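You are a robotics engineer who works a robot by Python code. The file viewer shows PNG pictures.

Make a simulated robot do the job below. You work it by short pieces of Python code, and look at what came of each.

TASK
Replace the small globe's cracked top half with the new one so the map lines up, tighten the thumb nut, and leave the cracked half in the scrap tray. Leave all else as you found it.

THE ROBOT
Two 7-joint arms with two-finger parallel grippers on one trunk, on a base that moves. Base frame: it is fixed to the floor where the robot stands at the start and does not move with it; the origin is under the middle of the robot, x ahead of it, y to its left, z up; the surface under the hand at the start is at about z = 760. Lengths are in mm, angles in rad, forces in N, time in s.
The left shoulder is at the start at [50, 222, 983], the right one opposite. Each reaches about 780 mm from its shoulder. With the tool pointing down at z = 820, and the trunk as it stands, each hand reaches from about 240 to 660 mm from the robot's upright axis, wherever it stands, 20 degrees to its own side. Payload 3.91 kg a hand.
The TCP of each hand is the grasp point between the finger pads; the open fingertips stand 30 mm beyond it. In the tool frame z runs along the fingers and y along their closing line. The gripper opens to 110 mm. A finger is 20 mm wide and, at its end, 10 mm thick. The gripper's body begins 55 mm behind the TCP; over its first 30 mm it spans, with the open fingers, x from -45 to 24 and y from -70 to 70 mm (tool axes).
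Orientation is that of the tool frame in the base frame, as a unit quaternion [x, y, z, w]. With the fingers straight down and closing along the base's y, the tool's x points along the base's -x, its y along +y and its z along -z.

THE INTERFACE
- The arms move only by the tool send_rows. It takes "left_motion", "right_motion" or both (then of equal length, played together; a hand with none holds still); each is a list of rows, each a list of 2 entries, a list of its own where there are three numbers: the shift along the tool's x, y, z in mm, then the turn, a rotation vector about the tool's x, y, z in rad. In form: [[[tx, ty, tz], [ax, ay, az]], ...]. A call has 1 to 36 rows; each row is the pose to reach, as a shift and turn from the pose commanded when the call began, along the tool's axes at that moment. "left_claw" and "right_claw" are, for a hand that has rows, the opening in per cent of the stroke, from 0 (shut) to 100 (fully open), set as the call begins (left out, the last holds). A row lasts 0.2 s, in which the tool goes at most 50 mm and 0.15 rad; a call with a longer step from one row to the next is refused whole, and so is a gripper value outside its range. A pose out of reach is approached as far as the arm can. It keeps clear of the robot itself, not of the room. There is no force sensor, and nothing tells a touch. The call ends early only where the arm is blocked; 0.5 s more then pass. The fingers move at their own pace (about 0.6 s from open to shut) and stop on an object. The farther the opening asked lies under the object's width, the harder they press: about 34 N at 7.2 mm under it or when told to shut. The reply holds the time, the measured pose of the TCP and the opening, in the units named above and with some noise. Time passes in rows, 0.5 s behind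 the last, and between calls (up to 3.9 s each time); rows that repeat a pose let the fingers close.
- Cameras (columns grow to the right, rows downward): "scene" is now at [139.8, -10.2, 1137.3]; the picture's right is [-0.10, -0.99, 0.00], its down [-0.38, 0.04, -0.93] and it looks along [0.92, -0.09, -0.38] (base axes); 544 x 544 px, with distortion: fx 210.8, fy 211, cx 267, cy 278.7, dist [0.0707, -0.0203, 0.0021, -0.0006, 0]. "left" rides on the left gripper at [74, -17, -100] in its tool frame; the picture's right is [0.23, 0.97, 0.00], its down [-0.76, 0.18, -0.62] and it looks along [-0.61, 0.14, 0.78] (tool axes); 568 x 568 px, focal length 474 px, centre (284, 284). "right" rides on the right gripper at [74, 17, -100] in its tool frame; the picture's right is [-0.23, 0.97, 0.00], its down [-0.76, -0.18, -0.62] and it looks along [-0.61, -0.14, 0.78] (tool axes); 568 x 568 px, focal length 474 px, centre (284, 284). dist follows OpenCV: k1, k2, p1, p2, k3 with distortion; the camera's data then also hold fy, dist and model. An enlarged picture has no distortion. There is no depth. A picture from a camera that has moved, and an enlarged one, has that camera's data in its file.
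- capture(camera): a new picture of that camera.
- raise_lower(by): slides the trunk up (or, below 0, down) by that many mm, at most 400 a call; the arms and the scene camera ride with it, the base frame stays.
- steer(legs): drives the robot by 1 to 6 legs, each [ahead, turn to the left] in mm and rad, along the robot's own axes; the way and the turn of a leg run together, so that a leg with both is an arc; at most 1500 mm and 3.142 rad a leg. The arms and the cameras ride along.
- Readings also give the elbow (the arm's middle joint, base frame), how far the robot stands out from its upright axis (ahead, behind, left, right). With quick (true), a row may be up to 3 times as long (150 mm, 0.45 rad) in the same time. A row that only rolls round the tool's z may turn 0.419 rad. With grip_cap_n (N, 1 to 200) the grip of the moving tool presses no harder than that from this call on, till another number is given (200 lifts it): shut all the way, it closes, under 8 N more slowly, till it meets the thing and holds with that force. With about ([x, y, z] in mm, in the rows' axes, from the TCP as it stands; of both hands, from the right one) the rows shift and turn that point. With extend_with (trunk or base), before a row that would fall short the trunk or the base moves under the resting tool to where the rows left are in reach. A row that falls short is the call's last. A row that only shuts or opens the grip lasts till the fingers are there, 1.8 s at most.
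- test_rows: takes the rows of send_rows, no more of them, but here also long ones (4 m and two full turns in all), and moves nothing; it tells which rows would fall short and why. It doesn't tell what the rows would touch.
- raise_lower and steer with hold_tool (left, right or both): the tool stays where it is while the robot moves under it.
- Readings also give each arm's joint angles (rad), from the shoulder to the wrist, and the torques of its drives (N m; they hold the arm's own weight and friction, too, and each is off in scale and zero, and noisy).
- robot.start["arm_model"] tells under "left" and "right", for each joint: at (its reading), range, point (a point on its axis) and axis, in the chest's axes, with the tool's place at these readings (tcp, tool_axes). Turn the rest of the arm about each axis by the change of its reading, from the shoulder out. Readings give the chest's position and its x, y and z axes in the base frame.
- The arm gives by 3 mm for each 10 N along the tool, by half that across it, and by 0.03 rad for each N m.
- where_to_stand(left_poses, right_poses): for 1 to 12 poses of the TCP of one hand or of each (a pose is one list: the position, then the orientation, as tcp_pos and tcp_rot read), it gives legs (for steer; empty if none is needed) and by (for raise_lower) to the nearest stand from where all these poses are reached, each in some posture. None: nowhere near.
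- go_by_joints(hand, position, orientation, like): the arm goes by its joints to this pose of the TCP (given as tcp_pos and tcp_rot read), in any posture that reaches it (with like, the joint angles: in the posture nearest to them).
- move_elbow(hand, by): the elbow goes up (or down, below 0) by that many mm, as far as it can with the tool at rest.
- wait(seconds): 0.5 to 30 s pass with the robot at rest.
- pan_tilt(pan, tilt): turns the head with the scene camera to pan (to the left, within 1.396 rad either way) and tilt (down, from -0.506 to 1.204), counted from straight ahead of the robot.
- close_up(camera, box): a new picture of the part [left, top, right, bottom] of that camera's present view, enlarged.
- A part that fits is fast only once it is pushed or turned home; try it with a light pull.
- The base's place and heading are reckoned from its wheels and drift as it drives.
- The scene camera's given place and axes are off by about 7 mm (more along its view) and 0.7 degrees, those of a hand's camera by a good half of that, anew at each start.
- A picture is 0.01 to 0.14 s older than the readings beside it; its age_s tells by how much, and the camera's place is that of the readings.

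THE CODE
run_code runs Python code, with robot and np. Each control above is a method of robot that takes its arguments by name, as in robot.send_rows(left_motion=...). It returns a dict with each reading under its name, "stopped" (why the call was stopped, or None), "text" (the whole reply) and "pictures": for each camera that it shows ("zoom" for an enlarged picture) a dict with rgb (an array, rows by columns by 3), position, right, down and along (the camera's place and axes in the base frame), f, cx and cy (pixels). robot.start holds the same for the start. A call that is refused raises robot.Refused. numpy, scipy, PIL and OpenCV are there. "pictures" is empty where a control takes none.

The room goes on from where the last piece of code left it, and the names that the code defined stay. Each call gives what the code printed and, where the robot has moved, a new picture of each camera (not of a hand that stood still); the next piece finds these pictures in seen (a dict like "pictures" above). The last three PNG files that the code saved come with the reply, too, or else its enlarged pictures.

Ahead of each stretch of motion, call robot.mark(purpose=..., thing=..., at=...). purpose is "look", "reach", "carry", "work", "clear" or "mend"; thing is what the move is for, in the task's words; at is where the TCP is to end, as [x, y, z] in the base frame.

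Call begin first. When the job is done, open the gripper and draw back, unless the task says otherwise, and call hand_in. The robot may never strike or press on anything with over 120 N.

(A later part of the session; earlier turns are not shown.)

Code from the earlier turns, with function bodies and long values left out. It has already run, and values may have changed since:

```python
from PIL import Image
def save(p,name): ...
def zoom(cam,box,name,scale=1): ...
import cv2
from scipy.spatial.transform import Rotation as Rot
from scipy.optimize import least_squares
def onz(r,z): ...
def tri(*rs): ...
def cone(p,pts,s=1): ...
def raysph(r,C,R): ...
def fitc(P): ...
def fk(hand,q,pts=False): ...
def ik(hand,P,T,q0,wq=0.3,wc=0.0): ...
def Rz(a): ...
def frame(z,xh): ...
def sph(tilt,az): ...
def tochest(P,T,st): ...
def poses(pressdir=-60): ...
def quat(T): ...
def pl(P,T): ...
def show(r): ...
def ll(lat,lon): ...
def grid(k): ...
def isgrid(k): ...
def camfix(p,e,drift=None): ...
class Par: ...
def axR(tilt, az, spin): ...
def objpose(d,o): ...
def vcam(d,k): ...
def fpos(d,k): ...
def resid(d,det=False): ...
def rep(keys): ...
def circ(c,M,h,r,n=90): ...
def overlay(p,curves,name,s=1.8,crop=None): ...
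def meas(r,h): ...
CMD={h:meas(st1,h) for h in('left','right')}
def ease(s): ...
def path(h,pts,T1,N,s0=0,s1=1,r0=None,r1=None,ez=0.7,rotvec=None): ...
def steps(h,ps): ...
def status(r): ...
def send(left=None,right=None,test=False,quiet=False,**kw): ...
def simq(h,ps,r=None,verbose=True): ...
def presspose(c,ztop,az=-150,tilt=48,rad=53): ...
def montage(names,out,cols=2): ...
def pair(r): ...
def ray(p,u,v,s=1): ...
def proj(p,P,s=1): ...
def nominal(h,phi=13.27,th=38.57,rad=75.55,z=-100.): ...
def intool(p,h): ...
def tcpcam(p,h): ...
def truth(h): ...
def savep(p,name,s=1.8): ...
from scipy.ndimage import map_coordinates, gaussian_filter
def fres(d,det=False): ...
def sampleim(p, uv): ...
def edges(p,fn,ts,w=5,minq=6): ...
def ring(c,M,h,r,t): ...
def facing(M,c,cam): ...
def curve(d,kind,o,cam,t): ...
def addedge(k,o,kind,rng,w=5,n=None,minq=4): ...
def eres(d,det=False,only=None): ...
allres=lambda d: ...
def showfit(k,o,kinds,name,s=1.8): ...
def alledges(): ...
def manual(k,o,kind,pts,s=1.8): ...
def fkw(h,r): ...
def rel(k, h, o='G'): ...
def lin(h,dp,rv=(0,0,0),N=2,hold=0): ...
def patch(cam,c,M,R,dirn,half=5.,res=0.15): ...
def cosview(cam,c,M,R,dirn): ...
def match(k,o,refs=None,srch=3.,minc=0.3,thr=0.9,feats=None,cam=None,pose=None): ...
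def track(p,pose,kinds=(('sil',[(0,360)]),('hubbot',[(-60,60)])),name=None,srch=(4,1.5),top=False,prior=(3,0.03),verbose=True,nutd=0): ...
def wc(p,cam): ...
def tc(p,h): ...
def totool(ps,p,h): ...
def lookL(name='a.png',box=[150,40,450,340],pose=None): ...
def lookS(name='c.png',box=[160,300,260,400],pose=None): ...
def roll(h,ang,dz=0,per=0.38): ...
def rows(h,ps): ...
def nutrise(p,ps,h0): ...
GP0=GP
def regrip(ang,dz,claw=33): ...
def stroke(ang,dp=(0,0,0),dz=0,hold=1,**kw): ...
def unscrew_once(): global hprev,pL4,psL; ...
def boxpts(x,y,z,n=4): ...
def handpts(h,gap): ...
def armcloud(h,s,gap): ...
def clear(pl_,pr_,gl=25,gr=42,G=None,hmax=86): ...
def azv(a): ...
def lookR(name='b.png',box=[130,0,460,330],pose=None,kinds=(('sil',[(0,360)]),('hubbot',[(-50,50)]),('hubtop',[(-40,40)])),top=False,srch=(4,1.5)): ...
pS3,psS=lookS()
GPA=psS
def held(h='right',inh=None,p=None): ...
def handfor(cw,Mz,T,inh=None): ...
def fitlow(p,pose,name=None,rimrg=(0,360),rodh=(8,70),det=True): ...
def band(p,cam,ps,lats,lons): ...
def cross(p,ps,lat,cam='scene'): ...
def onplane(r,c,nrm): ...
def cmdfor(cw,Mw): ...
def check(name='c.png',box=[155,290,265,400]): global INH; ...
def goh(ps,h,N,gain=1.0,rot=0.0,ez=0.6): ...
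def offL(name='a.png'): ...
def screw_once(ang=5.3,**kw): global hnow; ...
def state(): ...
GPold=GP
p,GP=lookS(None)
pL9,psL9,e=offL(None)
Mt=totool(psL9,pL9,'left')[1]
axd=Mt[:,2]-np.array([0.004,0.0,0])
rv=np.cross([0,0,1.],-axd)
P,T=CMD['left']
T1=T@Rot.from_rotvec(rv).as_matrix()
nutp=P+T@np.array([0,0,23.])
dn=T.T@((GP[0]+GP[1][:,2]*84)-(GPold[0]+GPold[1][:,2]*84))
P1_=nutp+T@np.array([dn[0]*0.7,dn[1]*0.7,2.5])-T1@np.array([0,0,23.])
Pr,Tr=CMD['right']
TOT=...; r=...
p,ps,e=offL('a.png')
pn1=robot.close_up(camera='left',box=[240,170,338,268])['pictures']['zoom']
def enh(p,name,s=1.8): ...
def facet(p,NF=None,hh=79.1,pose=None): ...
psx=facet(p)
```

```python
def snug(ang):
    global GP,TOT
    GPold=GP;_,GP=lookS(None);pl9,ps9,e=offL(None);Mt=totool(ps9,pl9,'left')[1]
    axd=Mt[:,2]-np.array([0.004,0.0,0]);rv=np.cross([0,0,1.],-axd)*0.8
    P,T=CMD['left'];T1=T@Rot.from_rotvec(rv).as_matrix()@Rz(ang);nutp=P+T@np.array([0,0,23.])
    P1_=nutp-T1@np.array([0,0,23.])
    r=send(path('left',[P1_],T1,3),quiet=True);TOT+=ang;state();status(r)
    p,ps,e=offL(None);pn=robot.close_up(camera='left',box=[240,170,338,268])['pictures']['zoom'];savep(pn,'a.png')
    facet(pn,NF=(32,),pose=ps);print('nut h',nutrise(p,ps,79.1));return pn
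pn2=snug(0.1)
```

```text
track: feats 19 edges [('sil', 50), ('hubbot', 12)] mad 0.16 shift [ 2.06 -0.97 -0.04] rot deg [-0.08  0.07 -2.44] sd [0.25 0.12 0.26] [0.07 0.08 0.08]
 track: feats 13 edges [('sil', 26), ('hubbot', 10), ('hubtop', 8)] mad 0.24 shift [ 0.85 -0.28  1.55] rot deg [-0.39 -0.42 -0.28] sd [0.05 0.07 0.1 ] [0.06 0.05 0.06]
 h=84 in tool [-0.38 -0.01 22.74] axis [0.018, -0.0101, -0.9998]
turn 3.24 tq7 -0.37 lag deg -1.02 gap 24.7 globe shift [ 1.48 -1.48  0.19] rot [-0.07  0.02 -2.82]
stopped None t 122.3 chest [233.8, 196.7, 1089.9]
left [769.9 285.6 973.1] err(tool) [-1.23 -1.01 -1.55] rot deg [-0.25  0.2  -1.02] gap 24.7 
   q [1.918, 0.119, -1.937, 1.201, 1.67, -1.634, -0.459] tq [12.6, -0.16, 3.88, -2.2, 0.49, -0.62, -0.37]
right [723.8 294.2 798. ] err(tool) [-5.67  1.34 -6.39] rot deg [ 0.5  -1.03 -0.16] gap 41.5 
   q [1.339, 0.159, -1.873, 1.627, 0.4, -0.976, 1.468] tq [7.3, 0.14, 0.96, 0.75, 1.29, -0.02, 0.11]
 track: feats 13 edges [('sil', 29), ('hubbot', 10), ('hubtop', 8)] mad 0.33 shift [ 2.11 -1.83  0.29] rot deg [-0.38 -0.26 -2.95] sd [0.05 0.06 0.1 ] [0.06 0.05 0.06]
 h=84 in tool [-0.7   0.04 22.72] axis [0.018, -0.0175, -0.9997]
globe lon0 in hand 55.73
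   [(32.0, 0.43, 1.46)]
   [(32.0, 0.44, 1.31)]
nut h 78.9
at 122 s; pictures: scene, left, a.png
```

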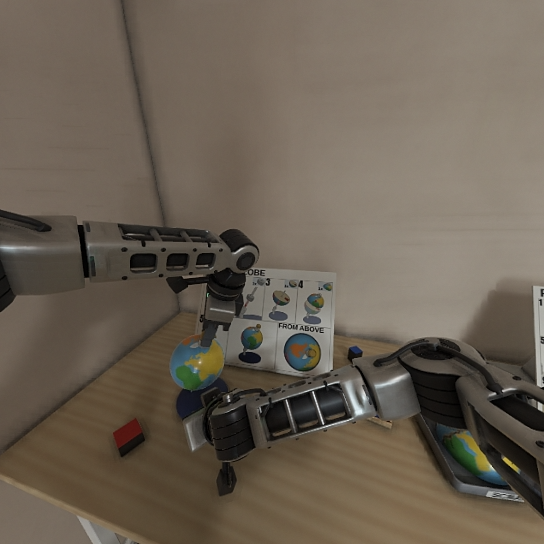

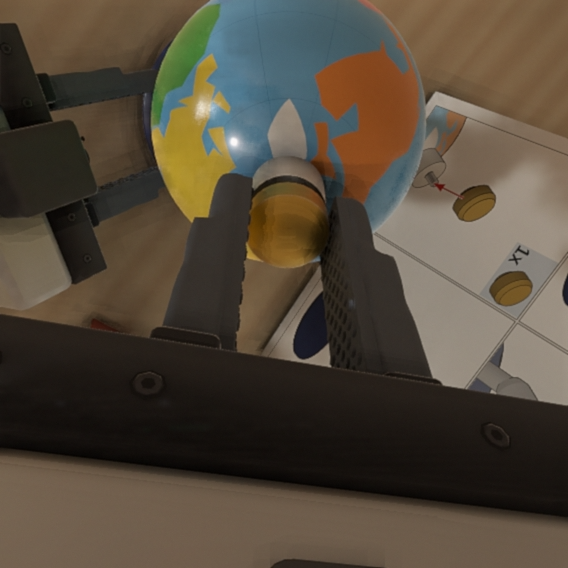

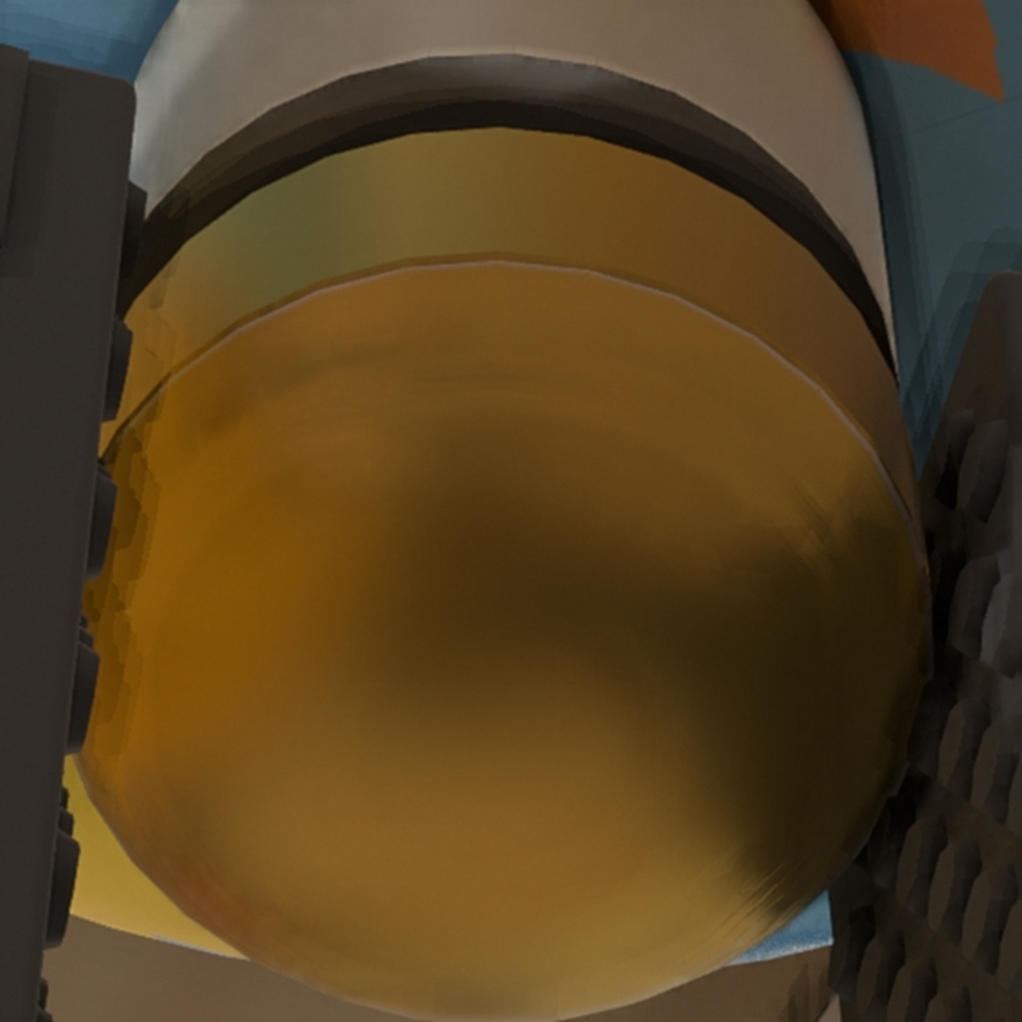

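```python
_,GP=lookS(None);ax=GP[1][:,2]
P,T=CMD['left'];Pr,Tr=CMD['right'];N=13
robot.mark(purpose='clear',thing="thumb nut and globe stand",at=[680,420,1070])
plf=[(P+ax*1.0,T)]+path('left',[P+ax*12,P+ax*35,P+ax*60+[-20,30,5],np.array([680,420,1070.])],T,N-1,ez=0.8)
pr=path('right',[Pr+[0,0,8],Pr+[0,0,17]-Tr[:,2]*6,Pr+[0,0,24]-Tr[:,2]*45,np.array([610,200,950.])],Tr,N,ez=0.9)
clear(plf,pr,gl=66,gr=66)
```

```text
track: feats 19 edges [('sil', 51), ('hubbot', 12)] mad 0.15 shift [ 1.51 -1.47  0.19] rot deg [-0.06  0.02 -2.84] sd [0.25 0.11 0.24] [0.07 0.08 0.08]
R [725. 294. 795.] globe 19 zmin 767 | L [771. 287. 973.] globe 19 wall 226 | arms 59 q7 -0.48 1.41
R [724. 292. 805.] globe 21 zmin 778 | L [770. 285. 979.] globe 21 wall 227 | arms 55 q7 -0.48 1.36
R [717. 289. 819.] globe 29 zmin 792 | L [768. 279. 991.] globe 29 wall 232 | arms 57 q7 -0.49 1.34
R [705. 282. 834.] globe 28 zmin 806 | L [ 764.  275. 1007.] globe 43 wall 235 | arms 64 q7 -0.49 1.33
R [691. 273. 850.] globe 33 zmin 823 | L [ 751.  285. 1023.] globe 52 wall 224 | arms 70 q7 -0.47 1.32
R [678. 263. 867.] globe 43 zmin 840 | L [ 737.  300. 1035.] globe 62 wall 208 | arms 74 q7 -0.45 1.32
R [664. 253. 885.] globe 58 zmin 857 | L [ 725.  318. 1045.] globe 74 wall 194 | arms 82 q7 -0.44 1.32
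R [651. 241. 901.] globe 75 zmin 874 | L [ 713.  337. 1054.] globe 90 wall 179 | arms 99 q7 -0.43 1.33
R [638. 230. 917.] globe 92 zmin 889 | L [ 702.  358. 1062.] globe 108 wall 164 | arms 113 q7 -0.44 1.34
R [627. 219. 930.] globe 109 zmin 902 | L [ 693.  379. 1066.] globe 124 wall 150 | arms 133 q7 -0.46 1.36
R [619. 210. 940.] globe 123 zmin 912 | L [ 687.  397. 1069.] globe 135 wall 138 | arms 146 q7 -0.47 1.37
R [613. 203. 947.] globe 132 zmin 919 | L [ 682.  412. 1070.] globe 143 wall 129 | arms 156 q7 -0.49 1.38
R [610. 200. 950.] globe 137 zmin 922 | L [ 680.  420. 1070.] globe 148 wall 124 | arms 163 q7 -0.5 1.39
[ 2.26  0.62 -1.96  1.75  1.78 -1.75 -0.5 ] [ 1.47  0.52 -1.54  2.39  0.68 -1.45  1.39]
at 122 s; pictures: 244_zoom.png
```

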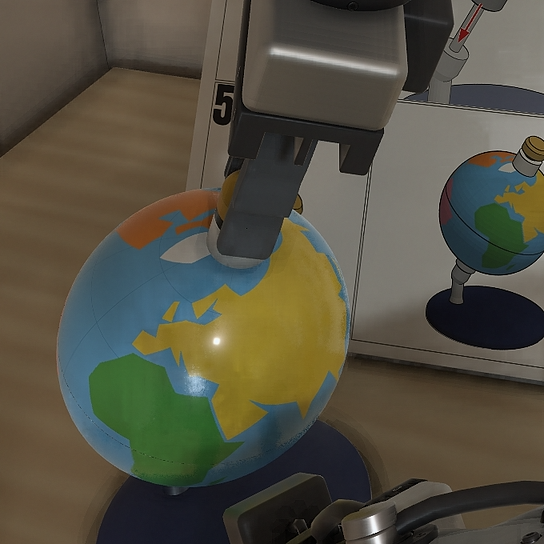

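```python
r=send([(P,T)],left_claw=60,quiet=True)
plf=path('left',[P+ax*12,P+ax*35,P+ax*60+[-20,30,5],np.array([680,430,1070.])],T,N,ez=0.8)
pr=path('right',[Pr+[0,0,8],Pr+[0,0,17]-Tr[:,2]*6,Pr+[0,0,24]-Tr[:,2]*45,np.array([640,140,930.])],Tr,N,ez=0.9)
r=send(plf,pr)
pf,psf=lookS(None);print('total shift',psf[0]-GP0[0],np.degrees(Rot.from_matrix(psf[1]@GP0[1].T).as_rotvec()))
zoom('scene',[155,322,255,428],'a.png',1.8)
zoom('scene',[400,385,544,529],'b.png',1.6)
pe=zoom('scene',[170,355,226,395],'c.png',1.8)
for lat in(3,1.5,-1.5,-3): print(lat,'now',cross(pe,psf,lat),'old',cross(pS3,GPA,lat))
```

```text
stopped None t 127.0 chest [236.2, 196.0, 1089.7]
left [ 678.3  428.9 1069.5] err(tool) [-0.95 -1.84 -0.2 ] rot deg [ 0.19 -0.09 -0.22] gap 65.7 
   q [2.229, 0.665, -1.908, 1.763, 1.744, -1.789, -0.497] tq [11.85, -2.34, 4.67, -2.99, -0.22, -0.33, 0.08]
right [638.7 139.8 928.6] err(tool) [1.86 0.48 0.03] rot deg [0.25 0.02 0.2 ] gap 41.6 
   q [1.648, 0.778, -1.792, 2.41, 0.651, -1.145, 1.388] tq [11.71, -1.03, 5.81, 1.73, -0.44, -0.02, -0.01]
 track: feats 19 edges [('sil', 52), ('hubbot', 12)] mad 0.13 shift [ 0.13  0.04 -0.08] rot deg [ 0.01 -0.01  0.01] sd [0.24 0.11 0.24] [0.07 0.08 0.08]
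total shift [ 6.74 -2.73  0.51] [ 0.01  0.11 -7.47]
3 now (np.float64(9.5), np.float64(45.2)) old (np.float64(9.4), np.float64(45.1))
1.5 now (np.float64(10.0), np.float64(44.1)) old (np.float64(9.9), np.float64(43.9))
-1.5 now (np.float64(11.1), np.float64(42.5)) old (np.float64(10.8), np.float64(41.7))
-3 now (np.float64(11.6), np.float64(41.3)) old (np.float64(11.3), np.float64(40.6))
at 127 s; pictures: scene, right, left, a.png, b.png, c.png
```

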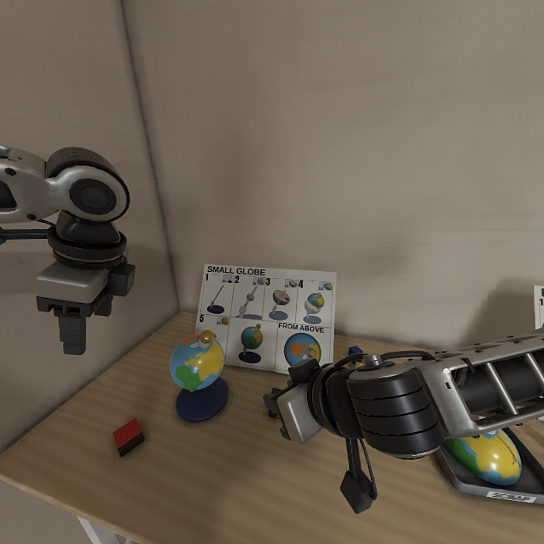

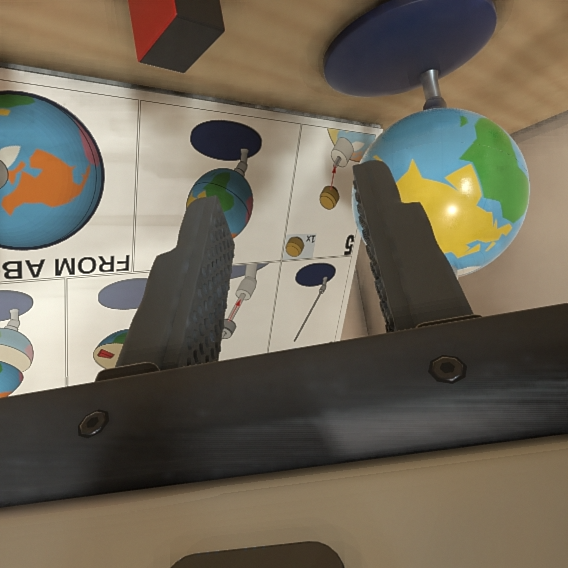

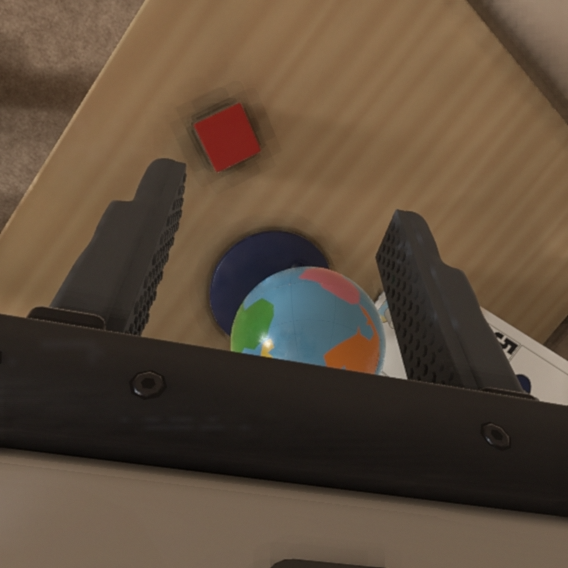

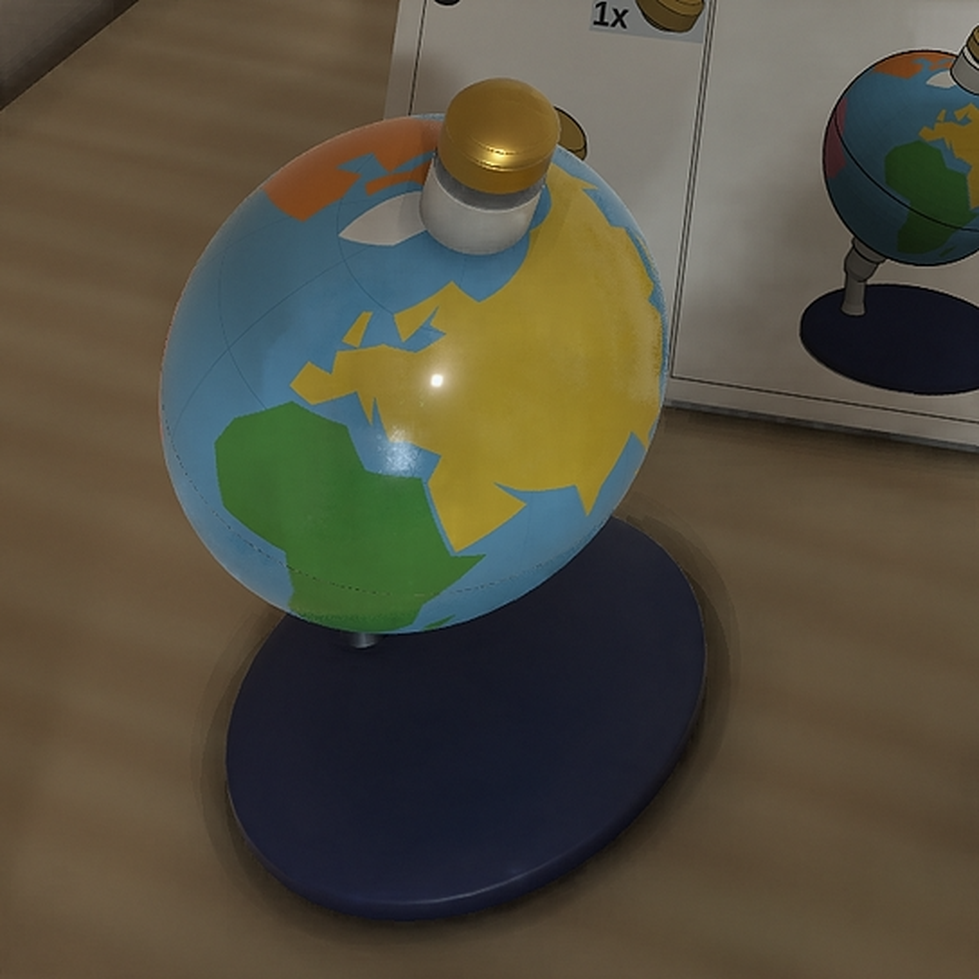

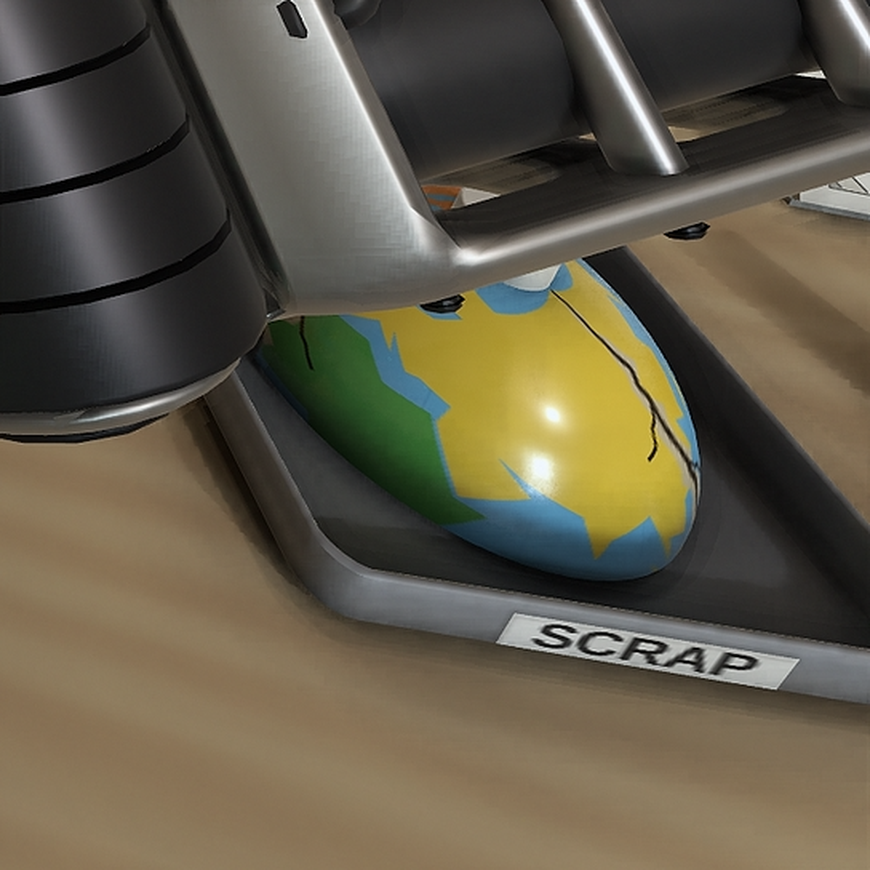

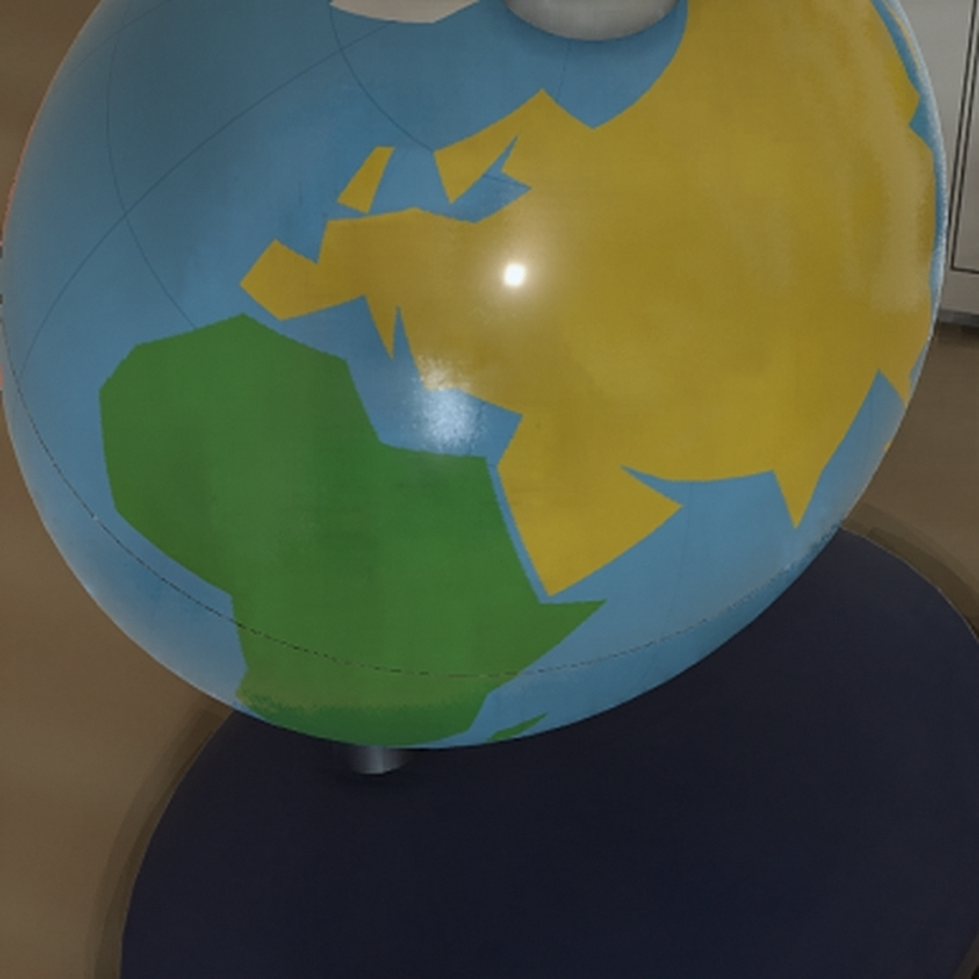

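Request:
hand_in()

```text
Handed in.
```

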